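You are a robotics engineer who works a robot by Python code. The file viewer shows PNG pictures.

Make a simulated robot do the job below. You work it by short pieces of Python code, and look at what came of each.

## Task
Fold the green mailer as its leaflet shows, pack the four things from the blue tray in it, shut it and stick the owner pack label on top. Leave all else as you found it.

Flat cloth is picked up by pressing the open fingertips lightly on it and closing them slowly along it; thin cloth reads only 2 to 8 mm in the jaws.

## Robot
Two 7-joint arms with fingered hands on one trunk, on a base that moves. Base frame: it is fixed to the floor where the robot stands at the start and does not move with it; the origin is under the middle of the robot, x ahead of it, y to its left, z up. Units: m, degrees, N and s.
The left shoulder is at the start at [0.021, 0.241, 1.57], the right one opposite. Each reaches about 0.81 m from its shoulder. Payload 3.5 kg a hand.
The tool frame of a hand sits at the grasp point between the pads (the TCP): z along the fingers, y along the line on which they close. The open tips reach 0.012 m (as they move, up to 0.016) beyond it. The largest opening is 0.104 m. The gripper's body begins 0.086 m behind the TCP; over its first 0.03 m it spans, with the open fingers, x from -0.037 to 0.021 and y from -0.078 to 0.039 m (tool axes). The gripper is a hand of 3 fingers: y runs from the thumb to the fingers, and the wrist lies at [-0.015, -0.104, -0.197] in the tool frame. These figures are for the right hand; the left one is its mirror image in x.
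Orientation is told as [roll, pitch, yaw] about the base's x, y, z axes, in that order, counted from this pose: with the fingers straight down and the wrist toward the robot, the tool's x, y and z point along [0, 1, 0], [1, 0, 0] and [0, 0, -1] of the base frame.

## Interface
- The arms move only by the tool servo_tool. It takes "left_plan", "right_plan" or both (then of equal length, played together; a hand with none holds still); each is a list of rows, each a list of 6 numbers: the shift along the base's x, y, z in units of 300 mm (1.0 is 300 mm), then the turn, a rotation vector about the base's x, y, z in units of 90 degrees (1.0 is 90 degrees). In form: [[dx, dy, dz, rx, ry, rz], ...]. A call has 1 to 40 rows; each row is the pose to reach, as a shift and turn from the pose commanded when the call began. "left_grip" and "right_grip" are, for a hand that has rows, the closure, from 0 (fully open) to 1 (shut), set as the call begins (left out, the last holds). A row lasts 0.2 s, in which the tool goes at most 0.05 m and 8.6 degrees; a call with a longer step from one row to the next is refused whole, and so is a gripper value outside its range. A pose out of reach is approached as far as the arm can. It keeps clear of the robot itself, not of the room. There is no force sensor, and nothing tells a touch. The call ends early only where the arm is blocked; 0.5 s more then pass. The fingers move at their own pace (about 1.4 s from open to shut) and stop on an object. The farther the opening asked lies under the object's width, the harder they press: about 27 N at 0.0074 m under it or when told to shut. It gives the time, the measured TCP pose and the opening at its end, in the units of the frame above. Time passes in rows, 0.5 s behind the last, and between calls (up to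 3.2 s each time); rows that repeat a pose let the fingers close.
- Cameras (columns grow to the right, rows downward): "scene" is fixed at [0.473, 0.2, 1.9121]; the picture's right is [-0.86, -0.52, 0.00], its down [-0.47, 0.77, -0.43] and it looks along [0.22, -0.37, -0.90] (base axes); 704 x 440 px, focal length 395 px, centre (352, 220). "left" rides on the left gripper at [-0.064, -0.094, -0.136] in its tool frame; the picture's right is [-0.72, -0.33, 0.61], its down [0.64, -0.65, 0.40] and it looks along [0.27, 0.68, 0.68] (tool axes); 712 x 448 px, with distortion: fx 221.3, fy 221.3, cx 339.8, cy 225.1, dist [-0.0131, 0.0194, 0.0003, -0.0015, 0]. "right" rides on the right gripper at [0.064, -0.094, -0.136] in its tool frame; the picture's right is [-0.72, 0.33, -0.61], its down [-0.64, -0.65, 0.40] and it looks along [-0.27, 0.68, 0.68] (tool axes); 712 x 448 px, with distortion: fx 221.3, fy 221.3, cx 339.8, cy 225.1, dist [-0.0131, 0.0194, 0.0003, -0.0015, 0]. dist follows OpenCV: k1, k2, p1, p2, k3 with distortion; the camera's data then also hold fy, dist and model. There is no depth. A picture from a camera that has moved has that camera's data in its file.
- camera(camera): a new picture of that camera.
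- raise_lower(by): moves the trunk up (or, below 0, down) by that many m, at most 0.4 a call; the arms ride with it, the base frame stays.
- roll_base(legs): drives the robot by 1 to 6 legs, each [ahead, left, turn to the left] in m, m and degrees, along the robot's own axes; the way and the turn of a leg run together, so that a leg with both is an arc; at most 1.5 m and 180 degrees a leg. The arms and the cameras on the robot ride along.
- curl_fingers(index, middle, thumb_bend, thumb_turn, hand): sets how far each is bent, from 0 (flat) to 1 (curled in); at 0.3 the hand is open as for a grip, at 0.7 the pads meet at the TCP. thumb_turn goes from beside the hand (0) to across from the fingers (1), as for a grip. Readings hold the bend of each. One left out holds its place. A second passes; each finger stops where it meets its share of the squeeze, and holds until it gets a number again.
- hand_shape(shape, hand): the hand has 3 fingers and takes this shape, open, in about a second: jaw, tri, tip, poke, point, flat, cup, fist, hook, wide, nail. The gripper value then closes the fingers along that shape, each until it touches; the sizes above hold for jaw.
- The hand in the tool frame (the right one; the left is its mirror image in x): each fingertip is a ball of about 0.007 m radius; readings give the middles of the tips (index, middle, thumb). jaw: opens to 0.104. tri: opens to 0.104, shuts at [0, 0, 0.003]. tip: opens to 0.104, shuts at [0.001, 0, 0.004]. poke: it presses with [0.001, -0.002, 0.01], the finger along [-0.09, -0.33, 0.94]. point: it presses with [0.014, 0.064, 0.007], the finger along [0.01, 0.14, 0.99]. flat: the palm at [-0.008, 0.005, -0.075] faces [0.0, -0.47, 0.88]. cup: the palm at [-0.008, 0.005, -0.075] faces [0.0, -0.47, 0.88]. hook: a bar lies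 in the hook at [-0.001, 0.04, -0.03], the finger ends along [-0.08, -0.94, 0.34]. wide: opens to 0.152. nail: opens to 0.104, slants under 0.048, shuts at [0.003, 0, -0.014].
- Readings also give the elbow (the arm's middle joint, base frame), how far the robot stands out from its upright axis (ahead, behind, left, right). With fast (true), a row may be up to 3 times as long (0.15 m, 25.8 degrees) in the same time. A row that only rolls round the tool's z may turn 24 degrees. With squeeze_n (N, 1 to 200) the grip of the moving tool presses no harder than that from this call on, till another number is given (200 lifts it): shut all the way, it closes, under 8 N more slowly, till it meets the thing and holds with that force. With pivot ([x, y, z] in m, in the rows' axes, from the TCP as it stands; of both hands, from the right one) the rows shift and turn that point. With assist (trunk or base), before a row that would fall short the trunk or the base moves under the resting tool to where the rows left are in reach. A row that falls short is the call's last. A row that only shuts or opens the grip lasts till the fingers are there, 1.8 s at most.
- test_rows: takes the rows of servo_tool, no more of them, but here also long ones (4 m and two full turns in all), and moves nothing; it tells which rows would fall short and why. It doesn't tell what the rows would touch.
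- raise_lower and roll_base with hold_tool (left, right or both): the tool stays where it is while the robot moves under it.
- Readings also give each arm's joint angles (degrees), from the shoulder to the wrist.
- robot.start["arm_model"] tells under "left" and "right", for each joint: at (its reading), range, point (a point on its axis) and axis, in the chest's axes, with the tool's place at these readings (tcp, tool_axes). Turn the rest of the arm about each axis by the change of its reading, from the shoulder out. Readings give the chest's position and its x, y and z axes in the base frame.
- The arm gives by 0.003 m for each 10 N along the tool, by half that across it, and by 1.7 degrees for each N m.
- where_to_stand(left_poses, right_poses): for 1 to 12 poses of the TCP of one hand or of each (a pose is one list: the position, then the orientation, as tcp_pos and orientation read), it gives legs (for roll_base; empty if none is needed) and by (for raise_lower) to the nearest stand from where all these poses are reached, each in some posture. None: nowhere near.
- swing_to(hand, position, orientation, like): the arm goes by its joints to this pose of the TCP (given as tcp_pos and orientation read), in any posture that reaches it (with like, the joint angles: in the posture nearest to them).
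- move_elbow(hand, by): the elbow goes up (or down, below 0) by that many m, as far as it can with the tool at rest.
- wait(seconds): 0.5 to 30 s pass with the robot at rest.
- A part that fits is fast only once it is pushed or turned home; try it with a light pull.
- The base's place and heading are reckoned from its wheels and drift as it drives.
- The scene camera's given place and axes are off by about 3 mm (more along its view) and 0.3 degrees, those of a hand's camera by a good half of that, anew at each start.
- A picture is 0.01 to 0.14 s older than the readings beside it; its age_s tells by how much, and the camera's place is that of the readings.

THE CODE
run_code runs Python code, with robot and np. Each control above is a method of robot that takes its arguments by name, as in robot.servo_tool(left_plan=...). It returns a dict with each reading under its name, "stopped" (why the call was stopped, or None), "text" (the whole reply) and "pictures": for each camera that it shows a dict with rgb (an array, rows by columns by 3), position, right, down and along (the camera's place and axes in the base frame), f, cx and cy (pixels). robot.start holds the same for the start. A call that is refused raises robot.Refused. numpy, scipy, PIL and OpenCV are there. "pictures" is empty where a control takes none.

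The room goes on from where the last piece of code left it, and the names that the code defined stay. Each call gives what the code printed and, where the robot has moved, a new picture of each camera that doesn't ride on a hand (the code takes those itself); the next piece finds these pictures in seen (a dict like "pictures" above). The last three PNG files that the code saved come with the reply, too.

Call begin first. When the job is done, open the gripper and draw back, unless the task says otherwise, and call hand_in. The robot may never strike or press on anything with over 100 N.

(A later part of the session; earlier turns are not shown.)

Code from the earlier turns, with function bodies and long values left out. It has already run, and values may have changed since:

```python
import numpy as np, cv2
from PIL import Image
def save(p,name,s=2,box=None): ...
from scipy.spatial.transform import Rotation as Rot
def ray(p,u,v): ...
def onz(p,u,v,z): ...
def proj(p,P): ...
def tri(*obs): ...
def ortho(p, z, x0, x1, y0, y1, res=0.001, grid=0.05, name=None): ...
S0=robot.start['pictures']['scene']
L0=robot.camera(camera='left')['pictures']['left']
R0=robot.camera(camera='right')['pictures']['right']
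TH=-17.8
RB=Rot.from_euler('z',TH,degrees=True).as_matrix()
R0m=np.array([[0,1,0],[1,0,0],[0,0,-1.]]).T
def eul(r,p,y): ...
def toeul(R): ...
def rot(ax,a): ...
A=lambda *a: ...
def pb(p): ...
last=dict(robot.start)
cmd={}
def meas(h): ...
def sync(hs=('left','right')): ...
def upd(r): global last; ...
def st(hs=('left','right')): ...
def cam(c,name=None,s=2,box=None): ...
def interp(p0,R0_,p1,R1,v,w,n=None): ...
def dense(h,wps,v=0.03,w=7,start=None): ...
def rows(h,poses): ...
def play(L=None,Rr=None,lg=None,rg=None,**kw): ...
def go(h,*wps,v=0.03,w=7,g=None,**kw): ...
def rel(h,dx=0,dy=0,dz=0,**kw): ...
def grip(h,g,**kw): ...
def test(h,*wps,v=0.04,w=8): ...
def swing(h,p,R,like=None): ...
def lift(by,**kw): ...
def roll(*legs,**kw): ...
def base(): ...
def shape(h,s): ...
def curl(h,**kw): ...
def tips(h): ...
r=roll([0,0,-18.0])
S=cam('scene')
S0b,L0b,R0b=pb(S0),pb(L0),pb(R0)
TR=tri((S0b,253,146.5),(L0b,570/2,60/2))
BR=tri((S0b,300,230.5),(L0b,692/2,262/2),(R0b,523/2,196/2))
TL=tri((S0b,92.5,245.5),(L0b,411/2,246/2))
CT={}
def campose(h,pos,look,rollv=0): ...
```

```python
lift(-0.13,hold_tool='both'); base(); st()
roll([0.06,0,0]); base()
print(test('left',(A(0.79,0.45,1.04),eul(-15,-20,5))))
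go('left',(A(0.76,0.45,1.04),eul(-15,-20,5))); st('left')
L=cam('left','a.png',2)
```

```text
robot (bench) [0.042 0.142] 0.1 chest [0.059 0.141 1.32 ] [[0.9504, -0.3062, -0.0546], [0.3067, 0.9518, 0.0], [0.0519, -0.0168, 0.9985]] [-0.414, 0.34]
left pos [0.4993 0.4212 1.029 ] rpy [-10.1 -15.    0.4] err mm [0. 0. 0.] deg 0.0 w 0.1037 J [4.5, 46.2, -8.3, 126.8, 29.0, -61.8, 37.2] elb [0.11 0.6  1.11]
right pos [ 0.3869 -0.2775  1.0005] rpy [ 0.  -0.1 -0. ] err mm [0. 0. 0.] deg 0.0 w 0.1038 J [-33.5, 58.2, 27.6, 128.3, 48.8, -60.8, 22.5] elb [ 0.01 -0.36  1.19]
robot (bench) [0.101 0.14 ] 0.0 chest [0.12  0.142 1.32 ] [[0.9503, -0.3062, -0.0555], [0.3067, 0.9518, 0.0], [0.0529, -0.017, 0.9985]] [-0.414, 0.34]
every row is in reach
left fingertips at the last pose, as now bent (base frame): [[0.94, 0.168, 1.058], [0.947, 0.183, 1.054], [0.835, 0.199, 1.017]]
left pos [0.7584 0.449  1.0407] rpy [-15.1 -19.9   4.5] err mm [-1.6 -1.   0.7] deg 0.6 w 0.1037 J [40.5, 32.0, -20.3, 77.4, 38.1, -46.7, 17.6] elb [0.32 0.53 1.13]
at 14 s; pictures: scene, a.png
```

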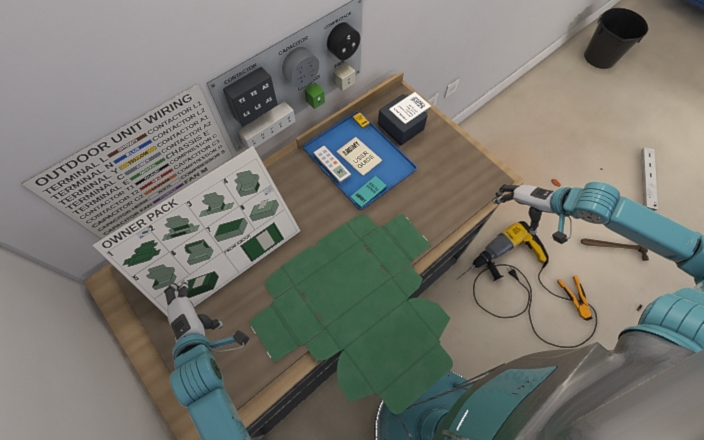

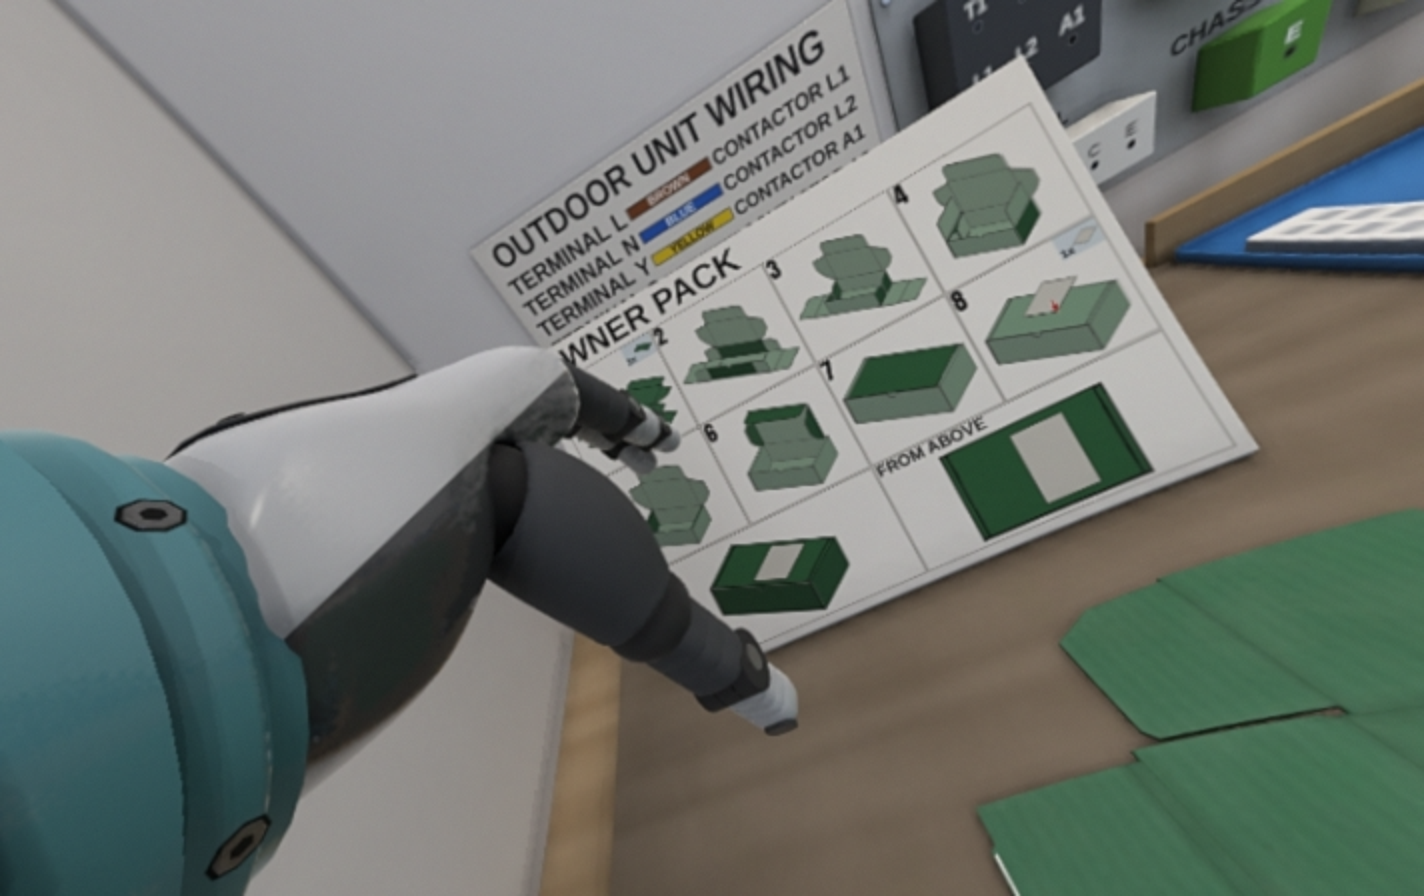

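```python
def rect(p,O,ex,ey,w,hh,res,name=None):
    a=np.arange(0,w,res); b=np.arange(0,hh,res); Bb,Aa=np.meshgrid(b,a,indexing='ij')
    P=O+Aa[...,None]*ex+Bb[...,None]*ey
    uv=np.nan_to_num(proj(p,P),nan=-10).astype(np.float32)
    im=cv2.remap(p['rgb'],uv[...,0],uv[...,1],cv2.INTER_LANCZOS4)
    if name: Image.fromarray(im).save(name)
    return im
LO=A(1.010,0.56,1.102); lex=A(-0.02,-1,0); lex/=np.linalg.norm(lex); ley=A(-0.498,0.01,-0.867)
go('left',(A(0.84,0.40,1.02),eul(-15,-10,10)),v=0.02); st('left'); print(tips('left'))
L=cam('left','a.png',2); rect(L,LO,lex,ley,0.44,0.31,0.00028,'b.png');
```

```text
left pos [0.8394 0.3983 1.0195] rpy [-15.4  -9.9   9.6] err mm [-0.6 -1.7 -0.5] deg 0.6 w 0.1037 J [66.4, 12.5, -25.5, 30.6, 33.4, -41.8, 13.0] elb [0.42 0.44 1.21]
[[0.89672602 0.4018788  1.02798374]
 [0.89633727 0.41844248 1.02307727]
 [0.78195806 0.38801664 1.00735355]]
at 15 s; pictures: scene, a.png, b.png
```

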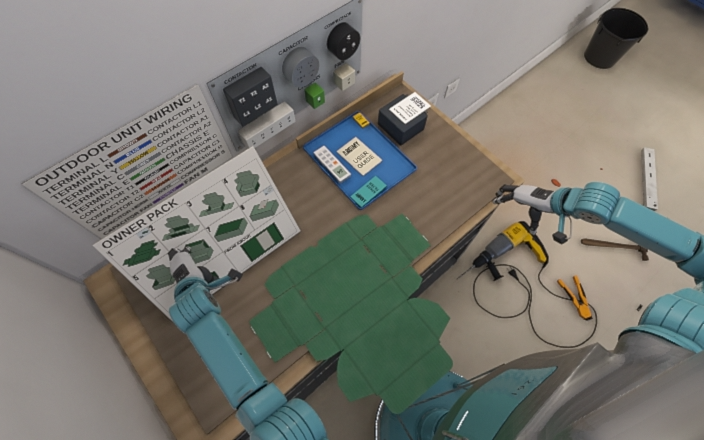

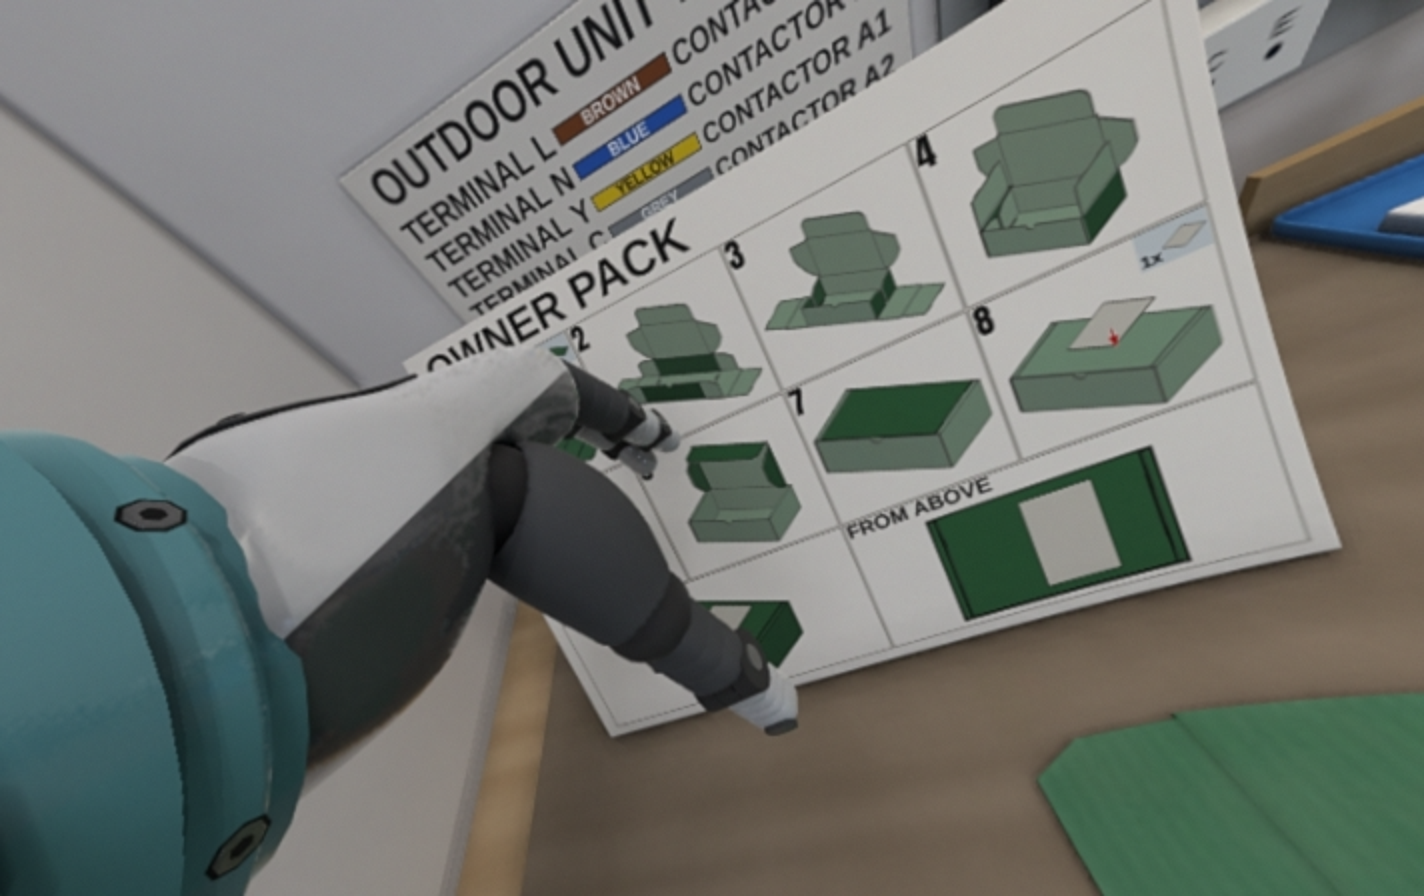

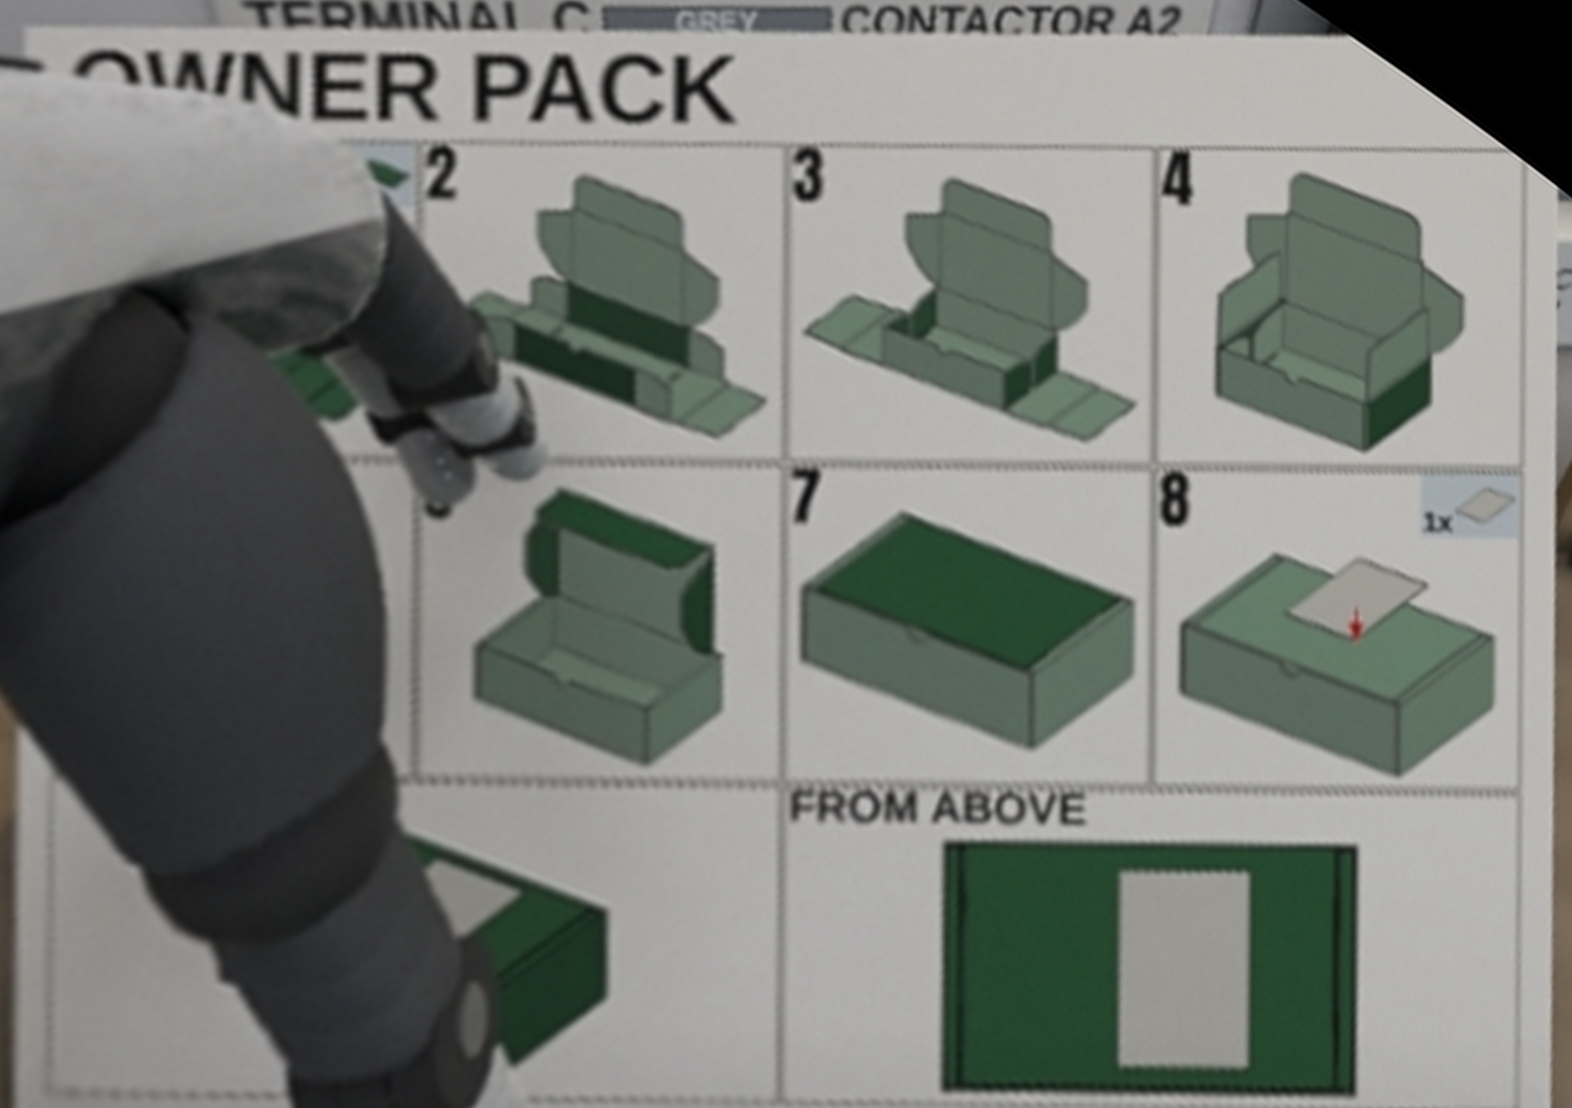

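```python
go('left',(A(0.82,0.55,1.03),eul(-15,-10,22)),v=0.02); st('left'); print(tips('left'))
L=cam('left','a.png',2); rect(L,LO,lex,ley,0.44,0.31,0.00028,'b.png');
```

```text
left pos [0.8185 0.5475 1.0289] rpy [-15.3 -10.   21.7] err mm [-1.5 -2.5 -1.1] deg 0.5 w 0.1037 J [63.9, 24.6, -20.3, 33.8, 34.1, -43.8, 14.1] elb [0.4  0.5  1.21]
[[0.87375892 0.56305359 1.03747306]
 [0.8699067  0.57917759 1.03259893]
 [0.76447827 0.52545542 1.01665076]]
at 17 s; pictures: scene, a.png, b.png
```

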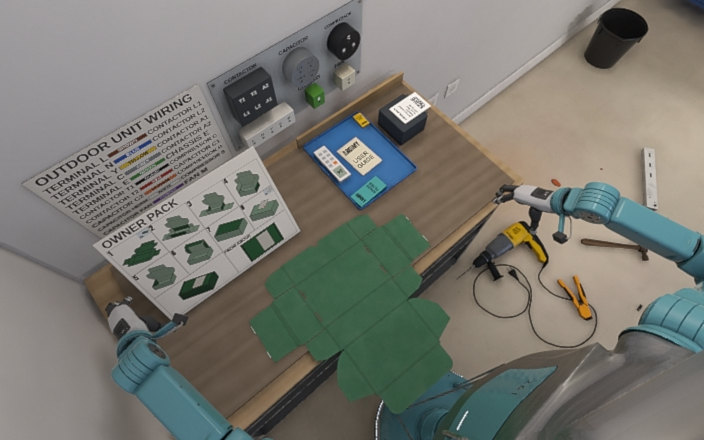

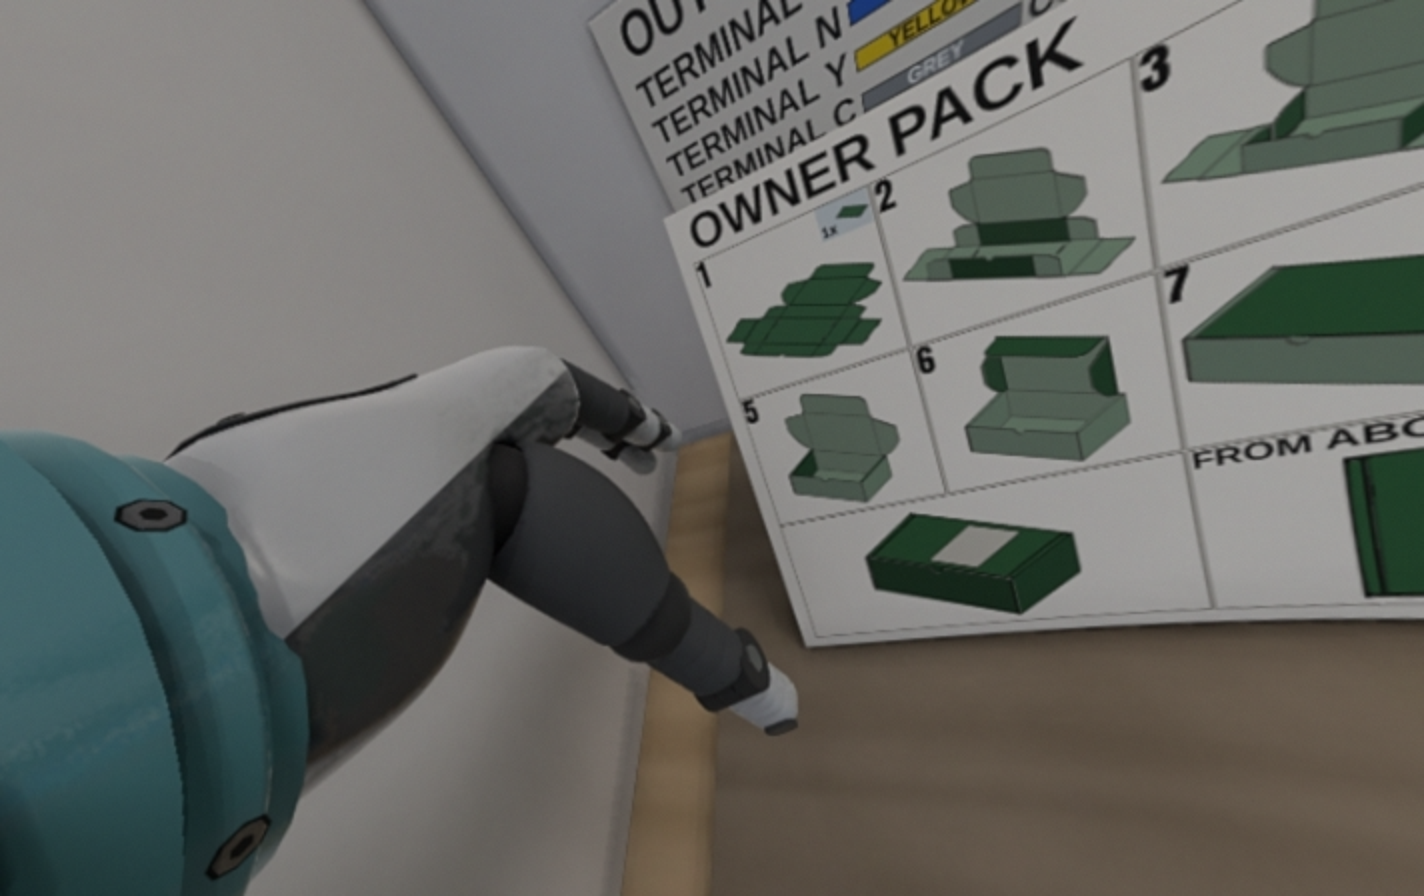

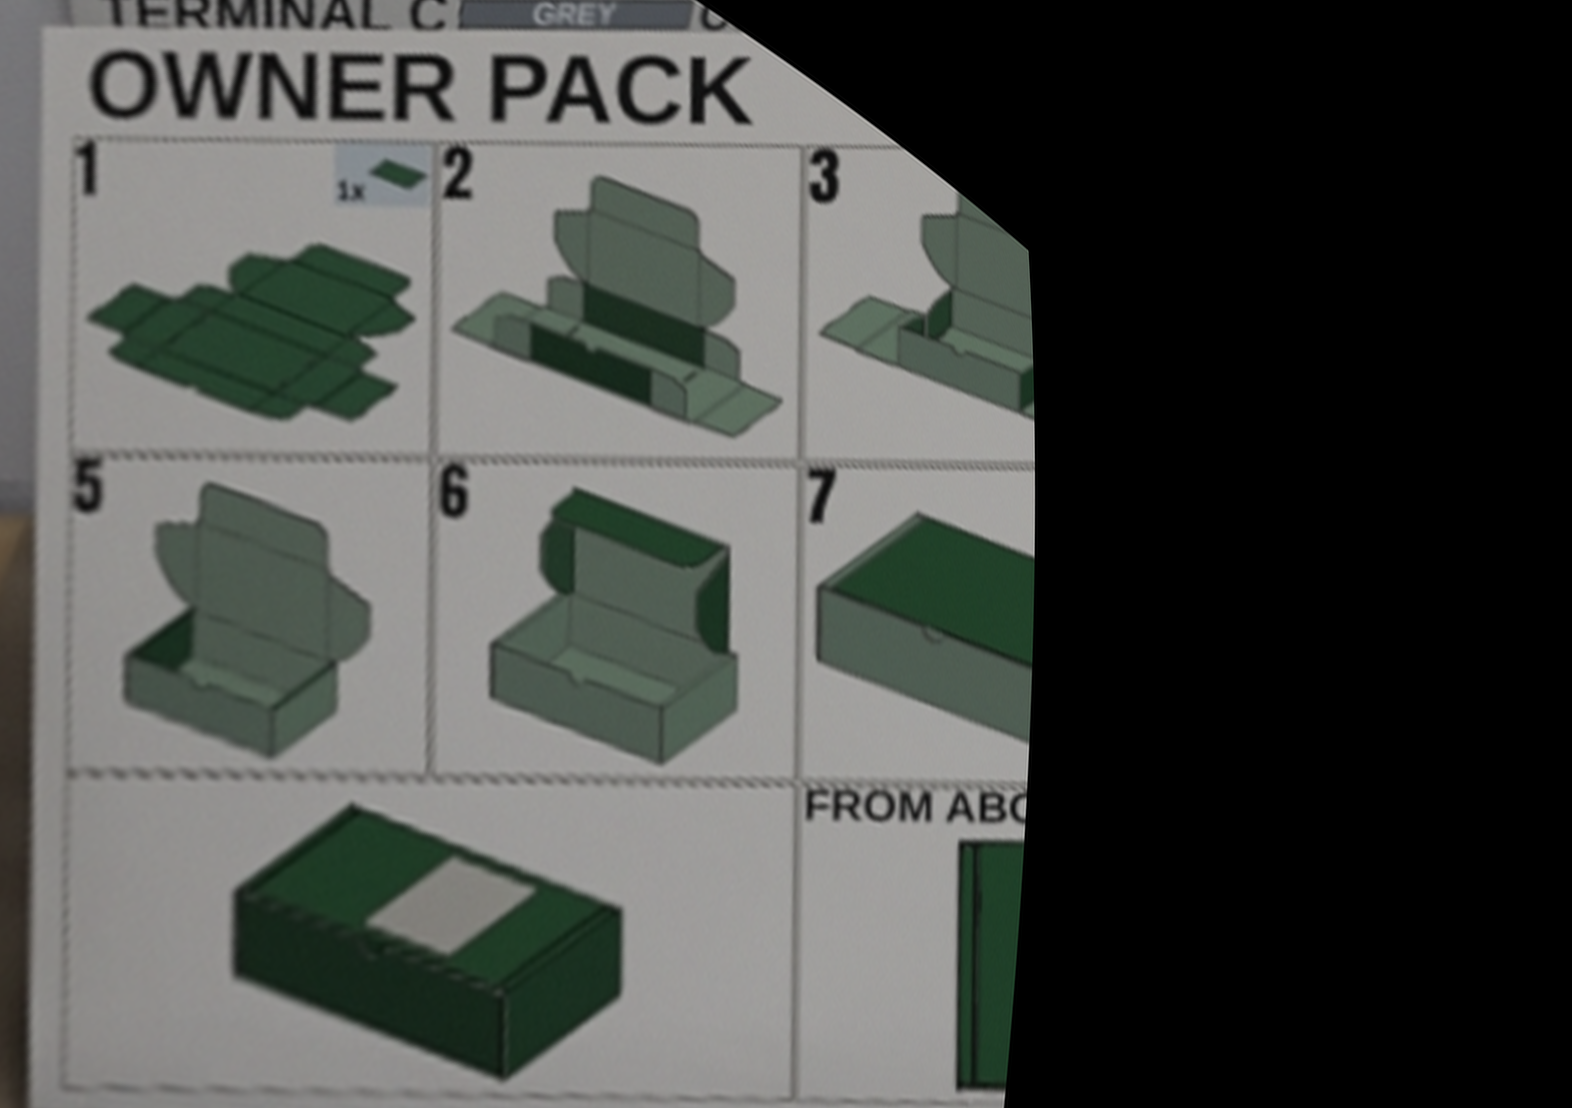

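```python
go('left',(A(0.70,0.45,1.05),eul(0,0,0)),(A(0.66,0.36,0.95),eul(0,15,-10)),v=0.03); st('left')
print(test('right',(A(0.55,-0.15,1.02),eul(0,0,0)),(A(0.64,-0.08,0.95),eul(0,15,10))))
go('right',(A(0.55,-0.15,1.02),eul(0,0,0)),(A(0.64,-0.08,0.95),eul(0,15,10))); st('right')
L1=cam('left','a.png',2); R1=cam('right','b.png',2)
```

```text
left pos [0.6586 0.3611 0.9497] rpy [  0.1  15.  -10.2] err mm [-1.4  1.1 -0.3] deg 0.2 w 0.1037 J [47.6, 23.8, -37.2, 74.8, 35.8, -80.1, 15.8] elb [0.35 0.49 1.13]
every row is in reach
right fingertips at the last pose, as now bent (base frame): [[0.639, -0.273, 0.932], [0.638, -0.29, 0.931], [0.527, -0.264, 0.964]]
right pos [ 0.6388 -0.0798  0.9506] rpy [-0.1 15.2 10.1] err mm [-1.2  0.2  0.6] deg 0.3 w 0.1038 J [45.0, 26.5, -37.4, 81.2, 36.4, -82.2, 18.2] elb [ 0.34 -0.22  1.13]
at 23 s; pictures: scene, a.png, b.png
```

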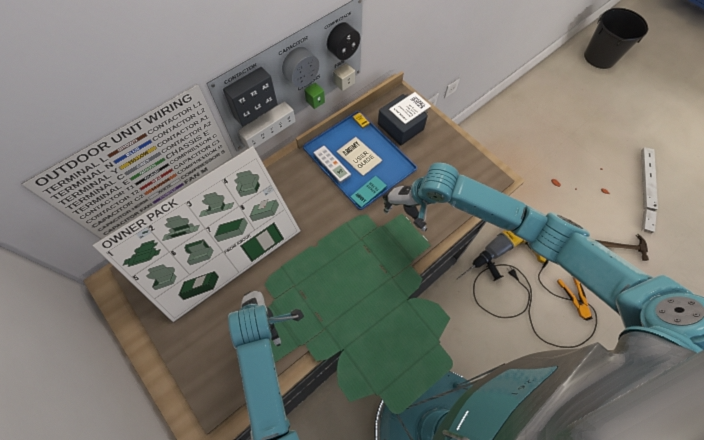

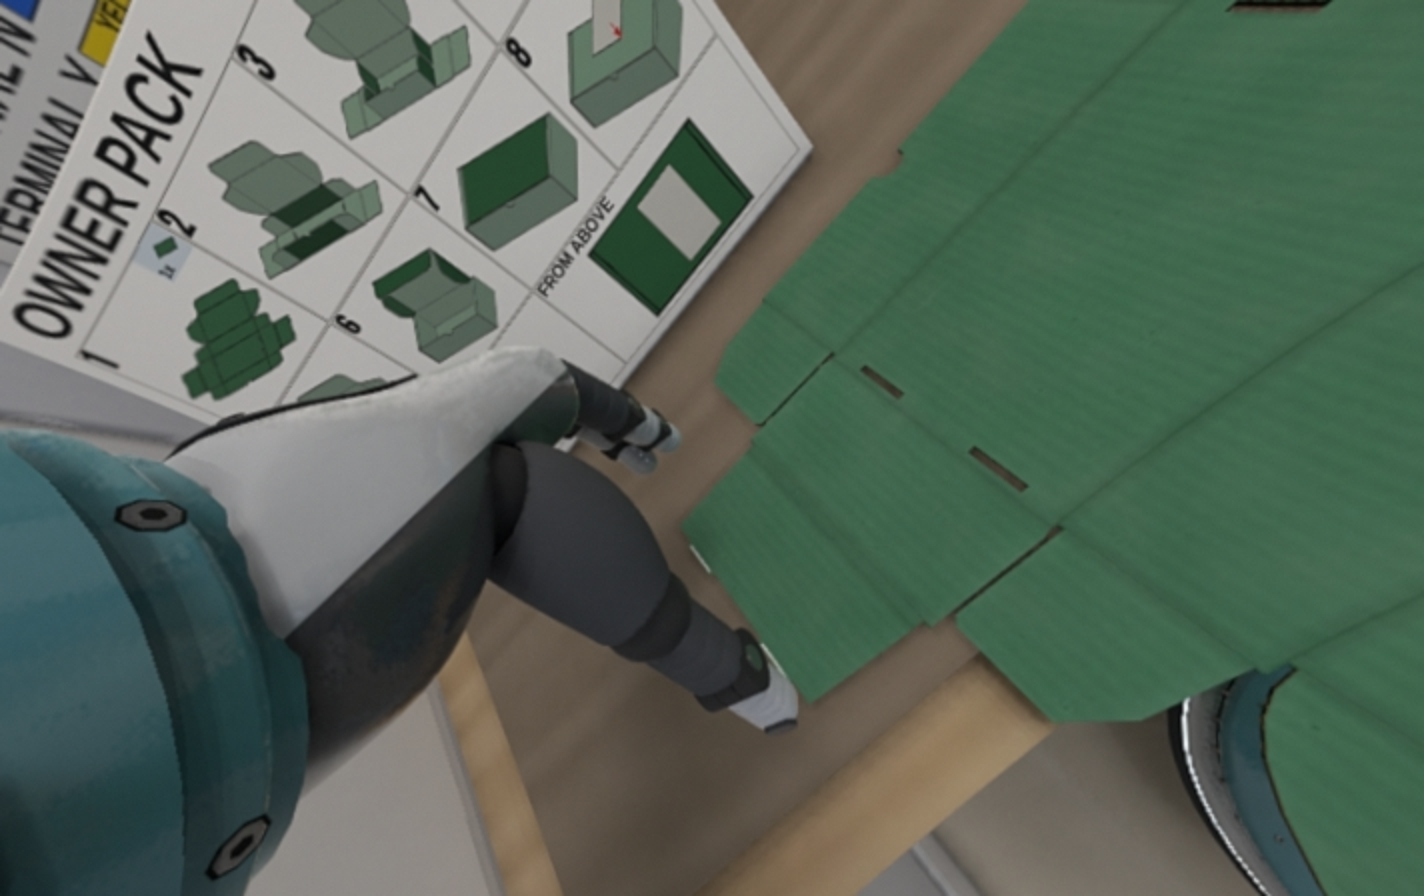

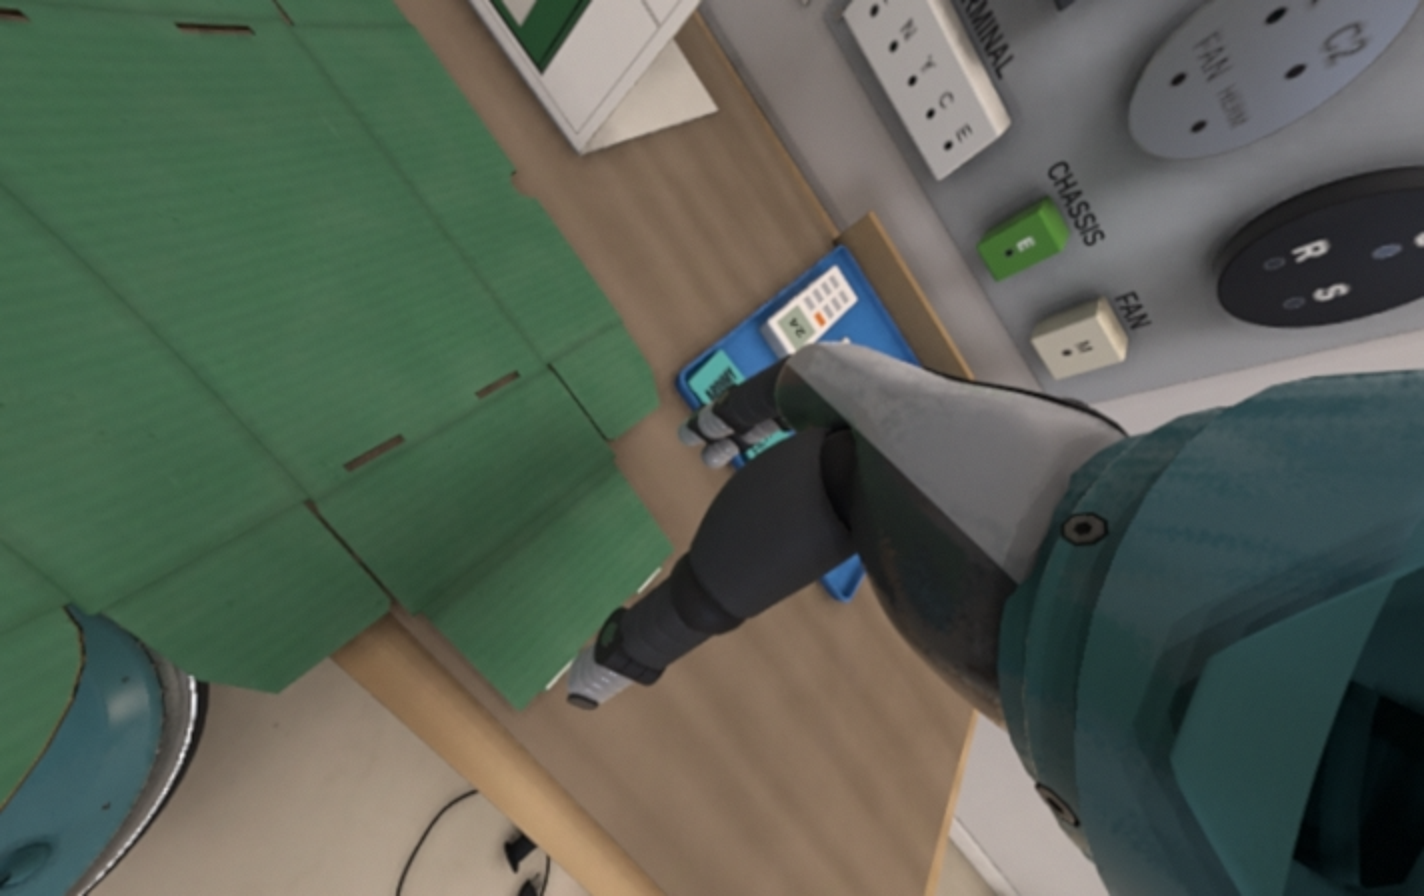

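```python
print(tri((L1,902/2,151/2),(R1,514/2,172/2)))
print(tri((L1,812/2,147/2),(R1,582/2,153/2)))
print(tri((L1,834/2,353/2),(R1,293/2,25/2)))
print(tri((L1,866/2,368/2),(R1,253/2,31/2)))
ortho(L1,0.828,0.45,0.85,0.0,0.48,0.0004,0.02,'a.png');
ortho(R1,0.828,0.45,0.85,-0.18,0.30,0.0004,0.02,'b.png');
```

```text
(array([0.76981395, 0.12767053, 0.84847697]), [0.0015, 0.0015])
(array([0.84452312, 0.13289003, 0.83412856]), [0.0012, 0.0012])
(array([0.7233953 , 0.2475136 , 0.83122051]), [0.0018, 0.0018])
(array([0.70089512, 0.24474533, 0.83174359]), [0.0027, 0.0027])
at 23 s; pictures: a.png, b.png
```

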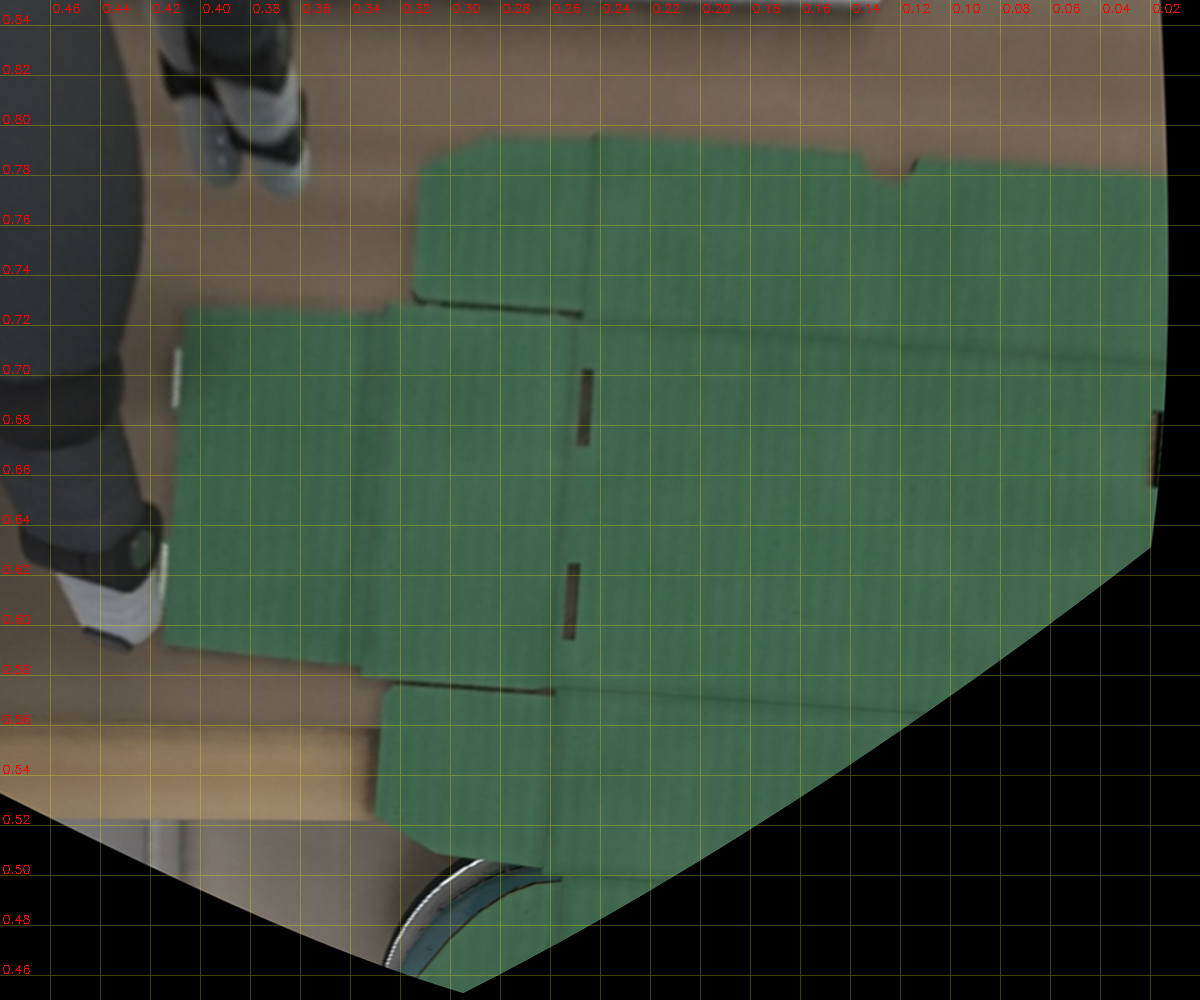

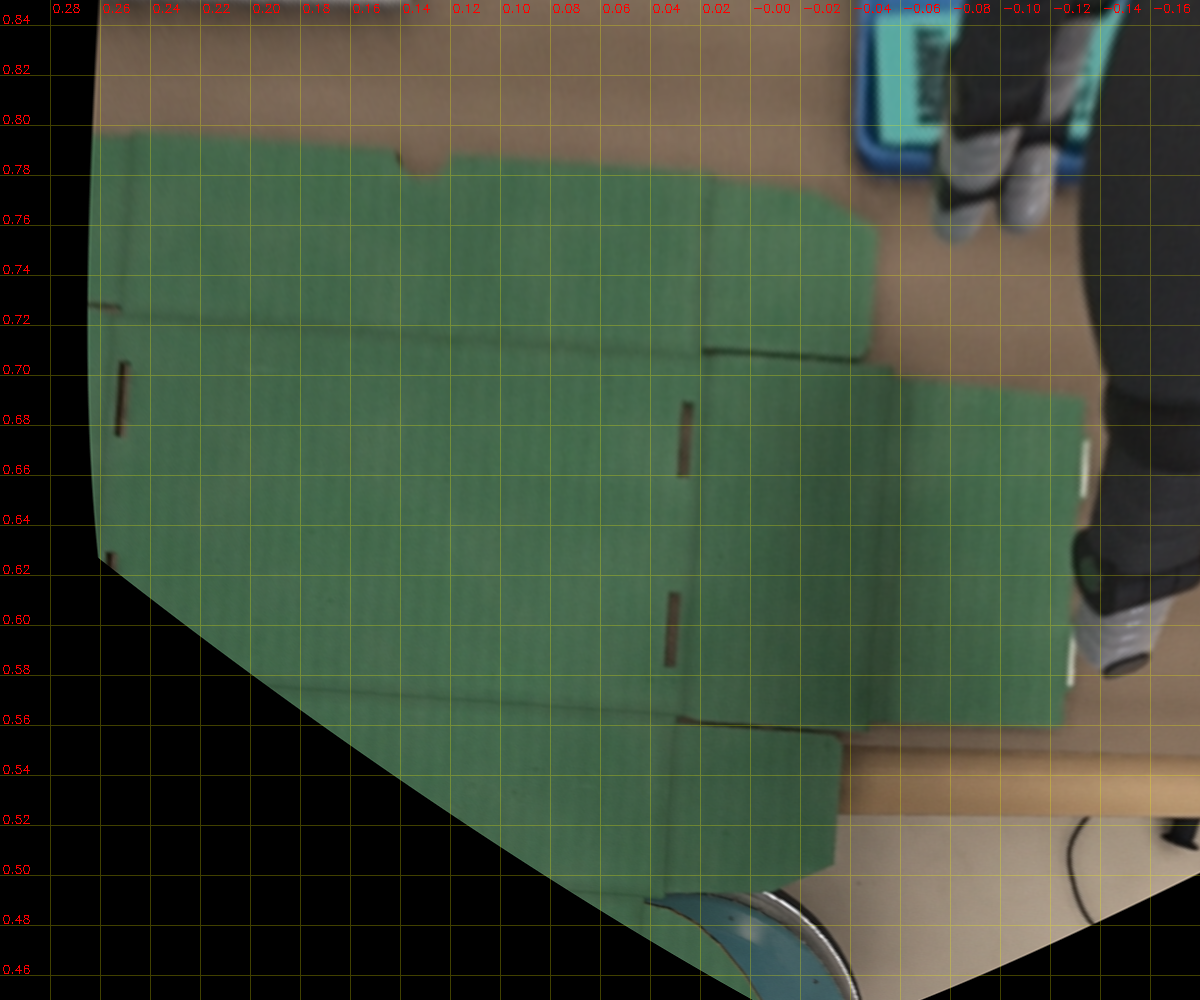

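```python
play(dense('left',[(A(0.60,0.31,1.06),eul(0,0,-55))]),dense('right',[(A(0.64,0.06,1.06),eul(0,0,0))])); st()
for s in ['poke','point','flat','hook','tip','wide','nail']:
    r=shape('right',s); print(s,last['right_bend'],last['right_fingertips'],last['right_grip_width'])
for g in (0.3,0.5,0.55,0.6,0.7,0.8,0.9,1.0,0.6):
    grip('right',g); print(g,last['right_bend'],last['right_fingertips'],last['right_grip_width'])
L=cam('left','a.png',2); R=cam('right','b.png',2)
```

```text
left pos [0.5982 0.3081 1.0601] rpy [ -0.2  -0.2 -55. ] err mm [-1.8 -1.9  0.1] deg 0.3 w 0.1037 J [45.6, 33.7, -31.7, 100.1, 63.7, -81.9, -16.5] elb [0.33 0.54 1.14]
right pos [0.6407 0.0605 1.0596] rpy [-0.1 -0.1  0. ] err mm [ 0.7  0.5 -0.4] deg 0.1 w 0.1038 J [50.1, 12.3, -43.2, 97.2, 15.8, -95.9, 43.9] elb [ 0.37 -0.14  1.13]
poke [0.67, 0.92, 1.0, 0.94] [[0.0018, 0.005, 0.0052], [-0.0094, -0.0029, -0.0448], [0.0107, 0.0005, -0.0387]] 0.0
point [0.28, 0.96, 0.99, 0.64] [[0.014, 0.064, 0.0006], [-0.0091, -0.0077, -0.0518], [0.0187, 0.034, -0.0281]] 0.0
flat [0.01, 0.03, 0.34, 0.22] [[0.012, 0.0952, -0.0227], [-0.0107, 0.102, -0.0155], [0.0405, 0.0562, -0.0484]] 0.0
hook [0.58, 0.51, 0.74, 0.19] [[0.0085, 0.0342, -0.0162], [-0.0106, 0.038, -0.0097], [0.0461, 0.052, -0.0426]] 0.04
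tip [0.31, 0.91, 0.33, 0.92] [[-0.0003, 0.0579, 0.0016], [-0.0093, -0.0032, -0.0454], [0.0069, -0.0537, 0.0027]] 0.092
wide [0.16, 0.2, 0.01, 1.0] [[0.0064, 0.0801, -0.0135], [-0.0101, 0.0764, -0.0107], [-0.0008, -0.083, -0.014]] 0.1504
nail [0.31, 0.9, 0.34, 0.99] [[-0.0007, 0.0592, 0.0023], [-0.0089, -0.0029, -0.0433], [0.0018, -0.0606, 0.001]] 0.0919
0.3 [0.42, 0.93, 0.43, 1.0] [[0.0001, 0.0432, 0.0045], [-0.0088, -0.004, -0.0469], [-0.0002, -0.044, 0.0033]] 0.0716
0.5 [0.63, 0.94, 0.38, 1.0] [[0.0017, 0.0267, -0.0114], [-0.0086, -0.0037, -0.0491], [-0.0002, -0.0282, -0.0117]] 0.0528
0.55 [0.62, 0.93, 0.39, 1.0] [[0.0007, 0.0298, -0.0136], [-0.0092, -0.0039, -0.0476], [0.0018, -0.0307, -0.0136]] 0.0456
0.6 [0.63, 0.93, 0.41, 1.0] [[0.0011, 0.0277, -0.0139], [-0.0092, -0.0039, -0.0476], [0.0016, -0.0299, -0.0154]] 0.043
0.7 [0.71, 0.93, 0.5, 1.0] [[0.0027, 0.0206, -0.0152], [-0.0091, -0.0037, -0.0476], [0.0018, -0.0237, -0.0158]] 0.0301
0.8 [0.73, 0.93, 0.5, 1.0] [[0.0029, 0.0158, -0.0144], [-0.008, -0.004, -0.0473], [0.0019, -0.0175, -0.016]] 0.0202
0.9 [0.74, 0.93, 0.5, 1.0] [[0.0027, 0.012, -0.0142], [-0.0086, -0.004, -0.0478], [0.0016, -0.0121, -0.0163]] 0.0112
1.0 [0.76, 0.93, 0.52, 1.0] [[0.0038, 0.0044, -0.0138], [-0.0086, -0.004, -0.0478], [0.0023, -0.0054, -0.015]] 0.0
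0.6 [0.63, 0.93, 0.42, 1.0] [[0.0009, 0.0272, -0.0129], [-0.0087, -0.004, -0.0469], [0.0011, -0.0284, -0.0155]] 0.0413
at 43 s; pictures: scene, a.png, b.png
```

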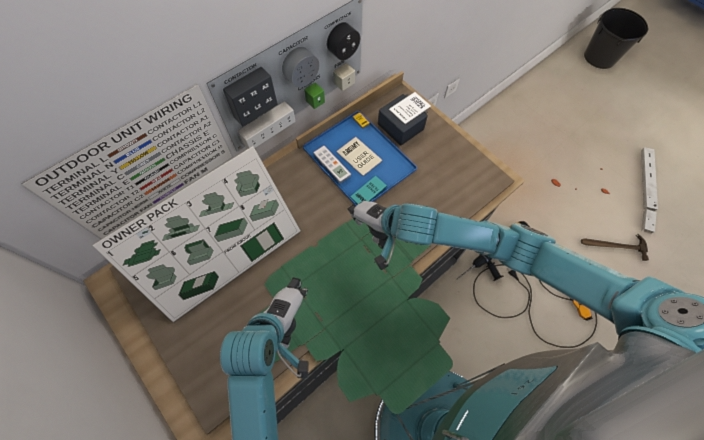

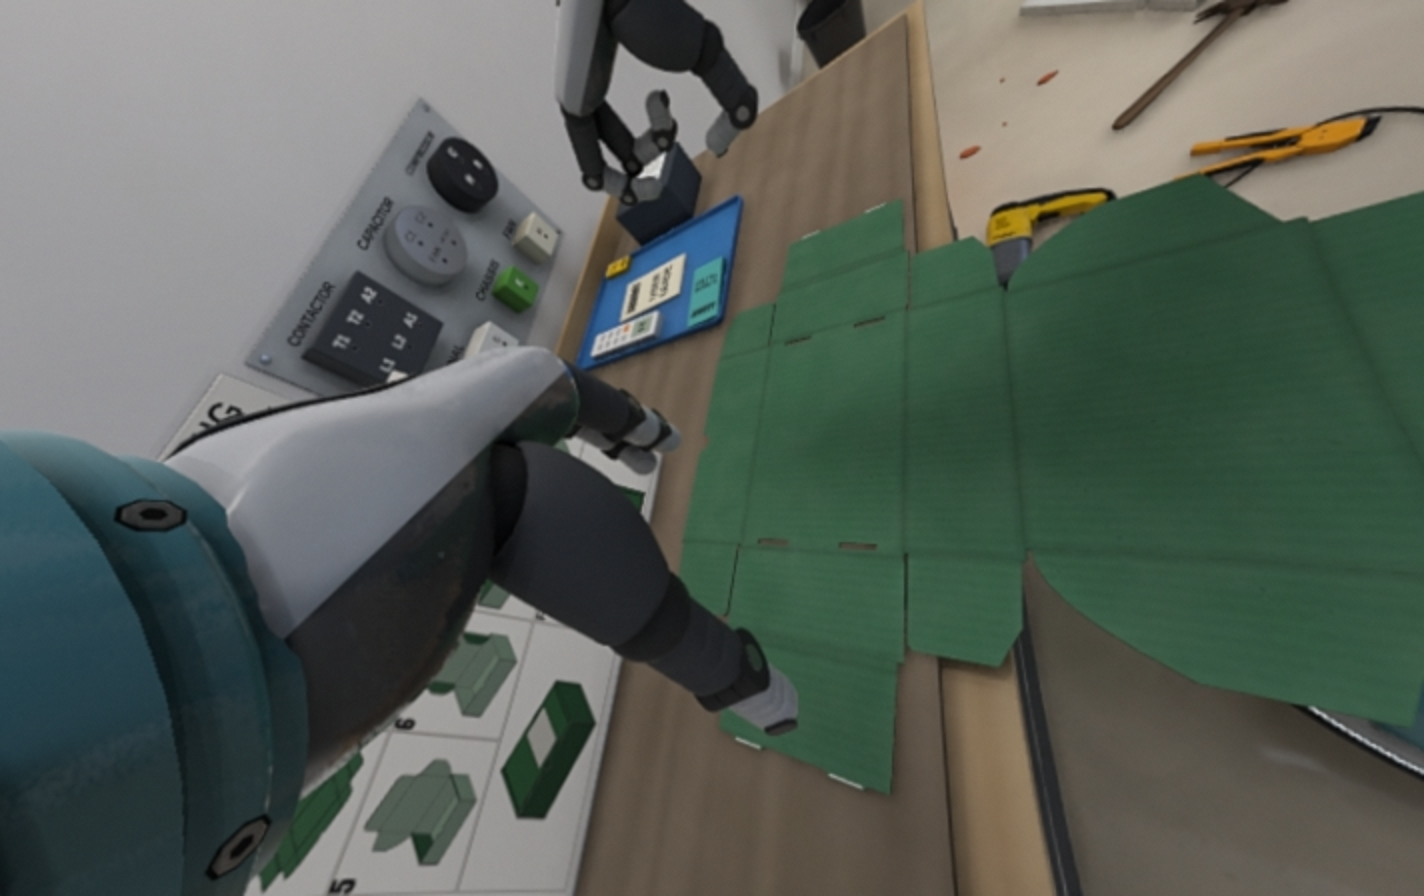

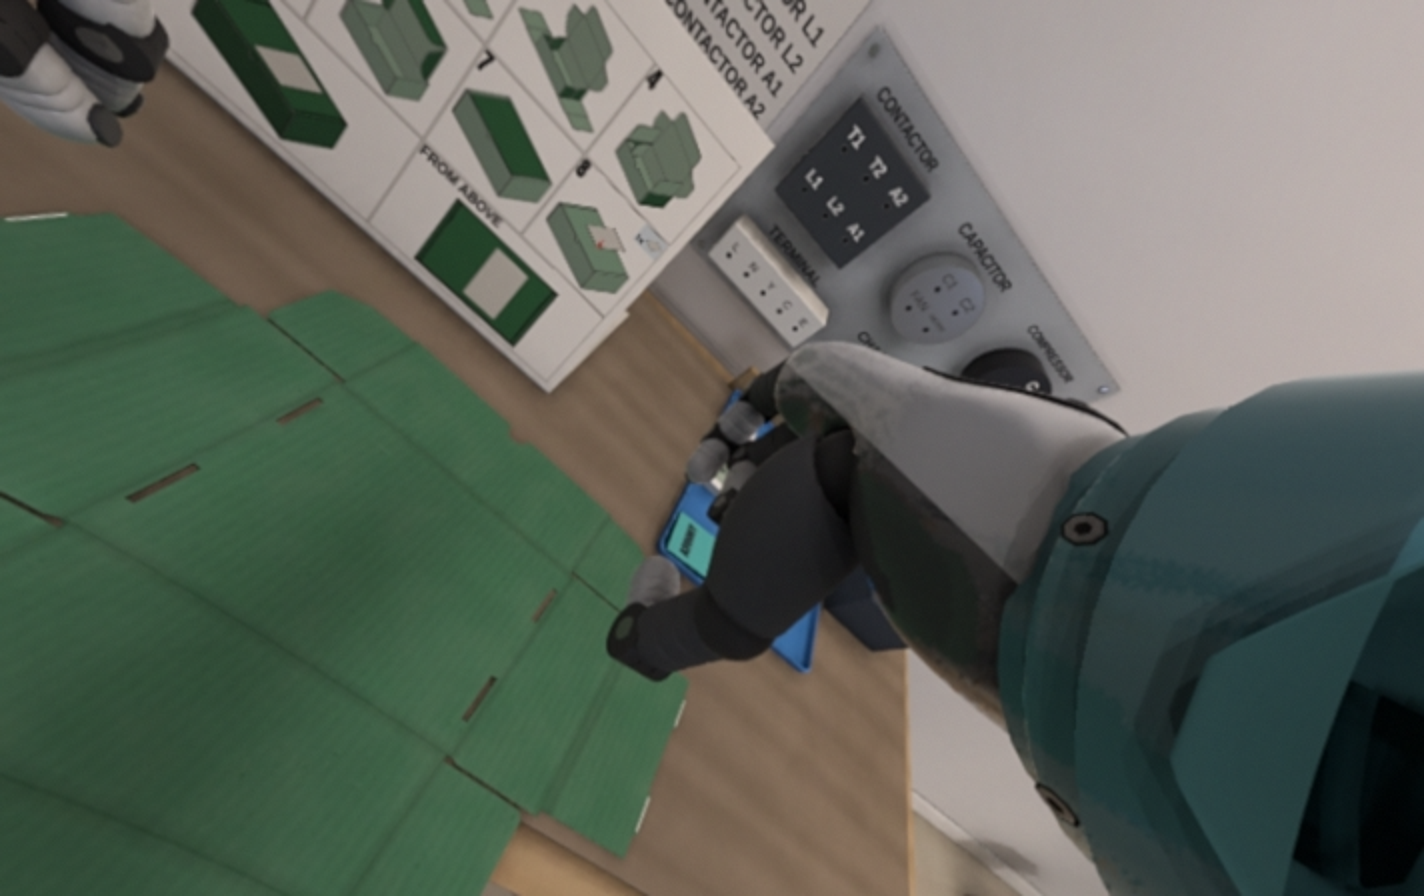

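```python
play(dense('left',[(A(0.64,0.30,1.02),eul(-10,-30,-50))]),dense('right',[(A(0.54,0.17,1.08),eul(0,0,0))])); st()
def sideview(h,p,name,res=0.00025):
    P,R=meas(h)
    return rect(p,P+R@A(0.0,0.12,-0.14),-R[:,1],R[:,2],0.24,0.17,res,name)
L=cam('left','a.png',2); ims=[sideview('right',L,None,0.0004)]
for s in ['jaw','poke','point']:
    shape('right',s); L=cam('left'); ims.append(sideview('right',L,None,0.0004))
Image.fromarray(np.vstack([np.hstack(ims[:2]),np.hstack(ims[2:])])).save('b.png')
```

```text
left pos [0.6398 0.2996 1.0187] rpy [-10.1 -30.  -50.2] err mm [-0.2 -0.4 -1.3] deg 0.3 w 0.1037 J [29.8, 28.3, -16.7, 84.7, 85.7, -58.0, -46.8] elb [0.29 0.52 1.09]
right pos [0.539  0.1701 1.0797] rpy [-0.1 -0.1  0. ] err mm [-1.   0.1 -0.3] deg 0.1 w 0.0411 J [65.9, 7.2, -71.2, 107.0, 27.9, -107.0, 77.8] elb [ 0.41 -0.11  1.19]
at 49 s; pictures: scene, a.png, b.png
```

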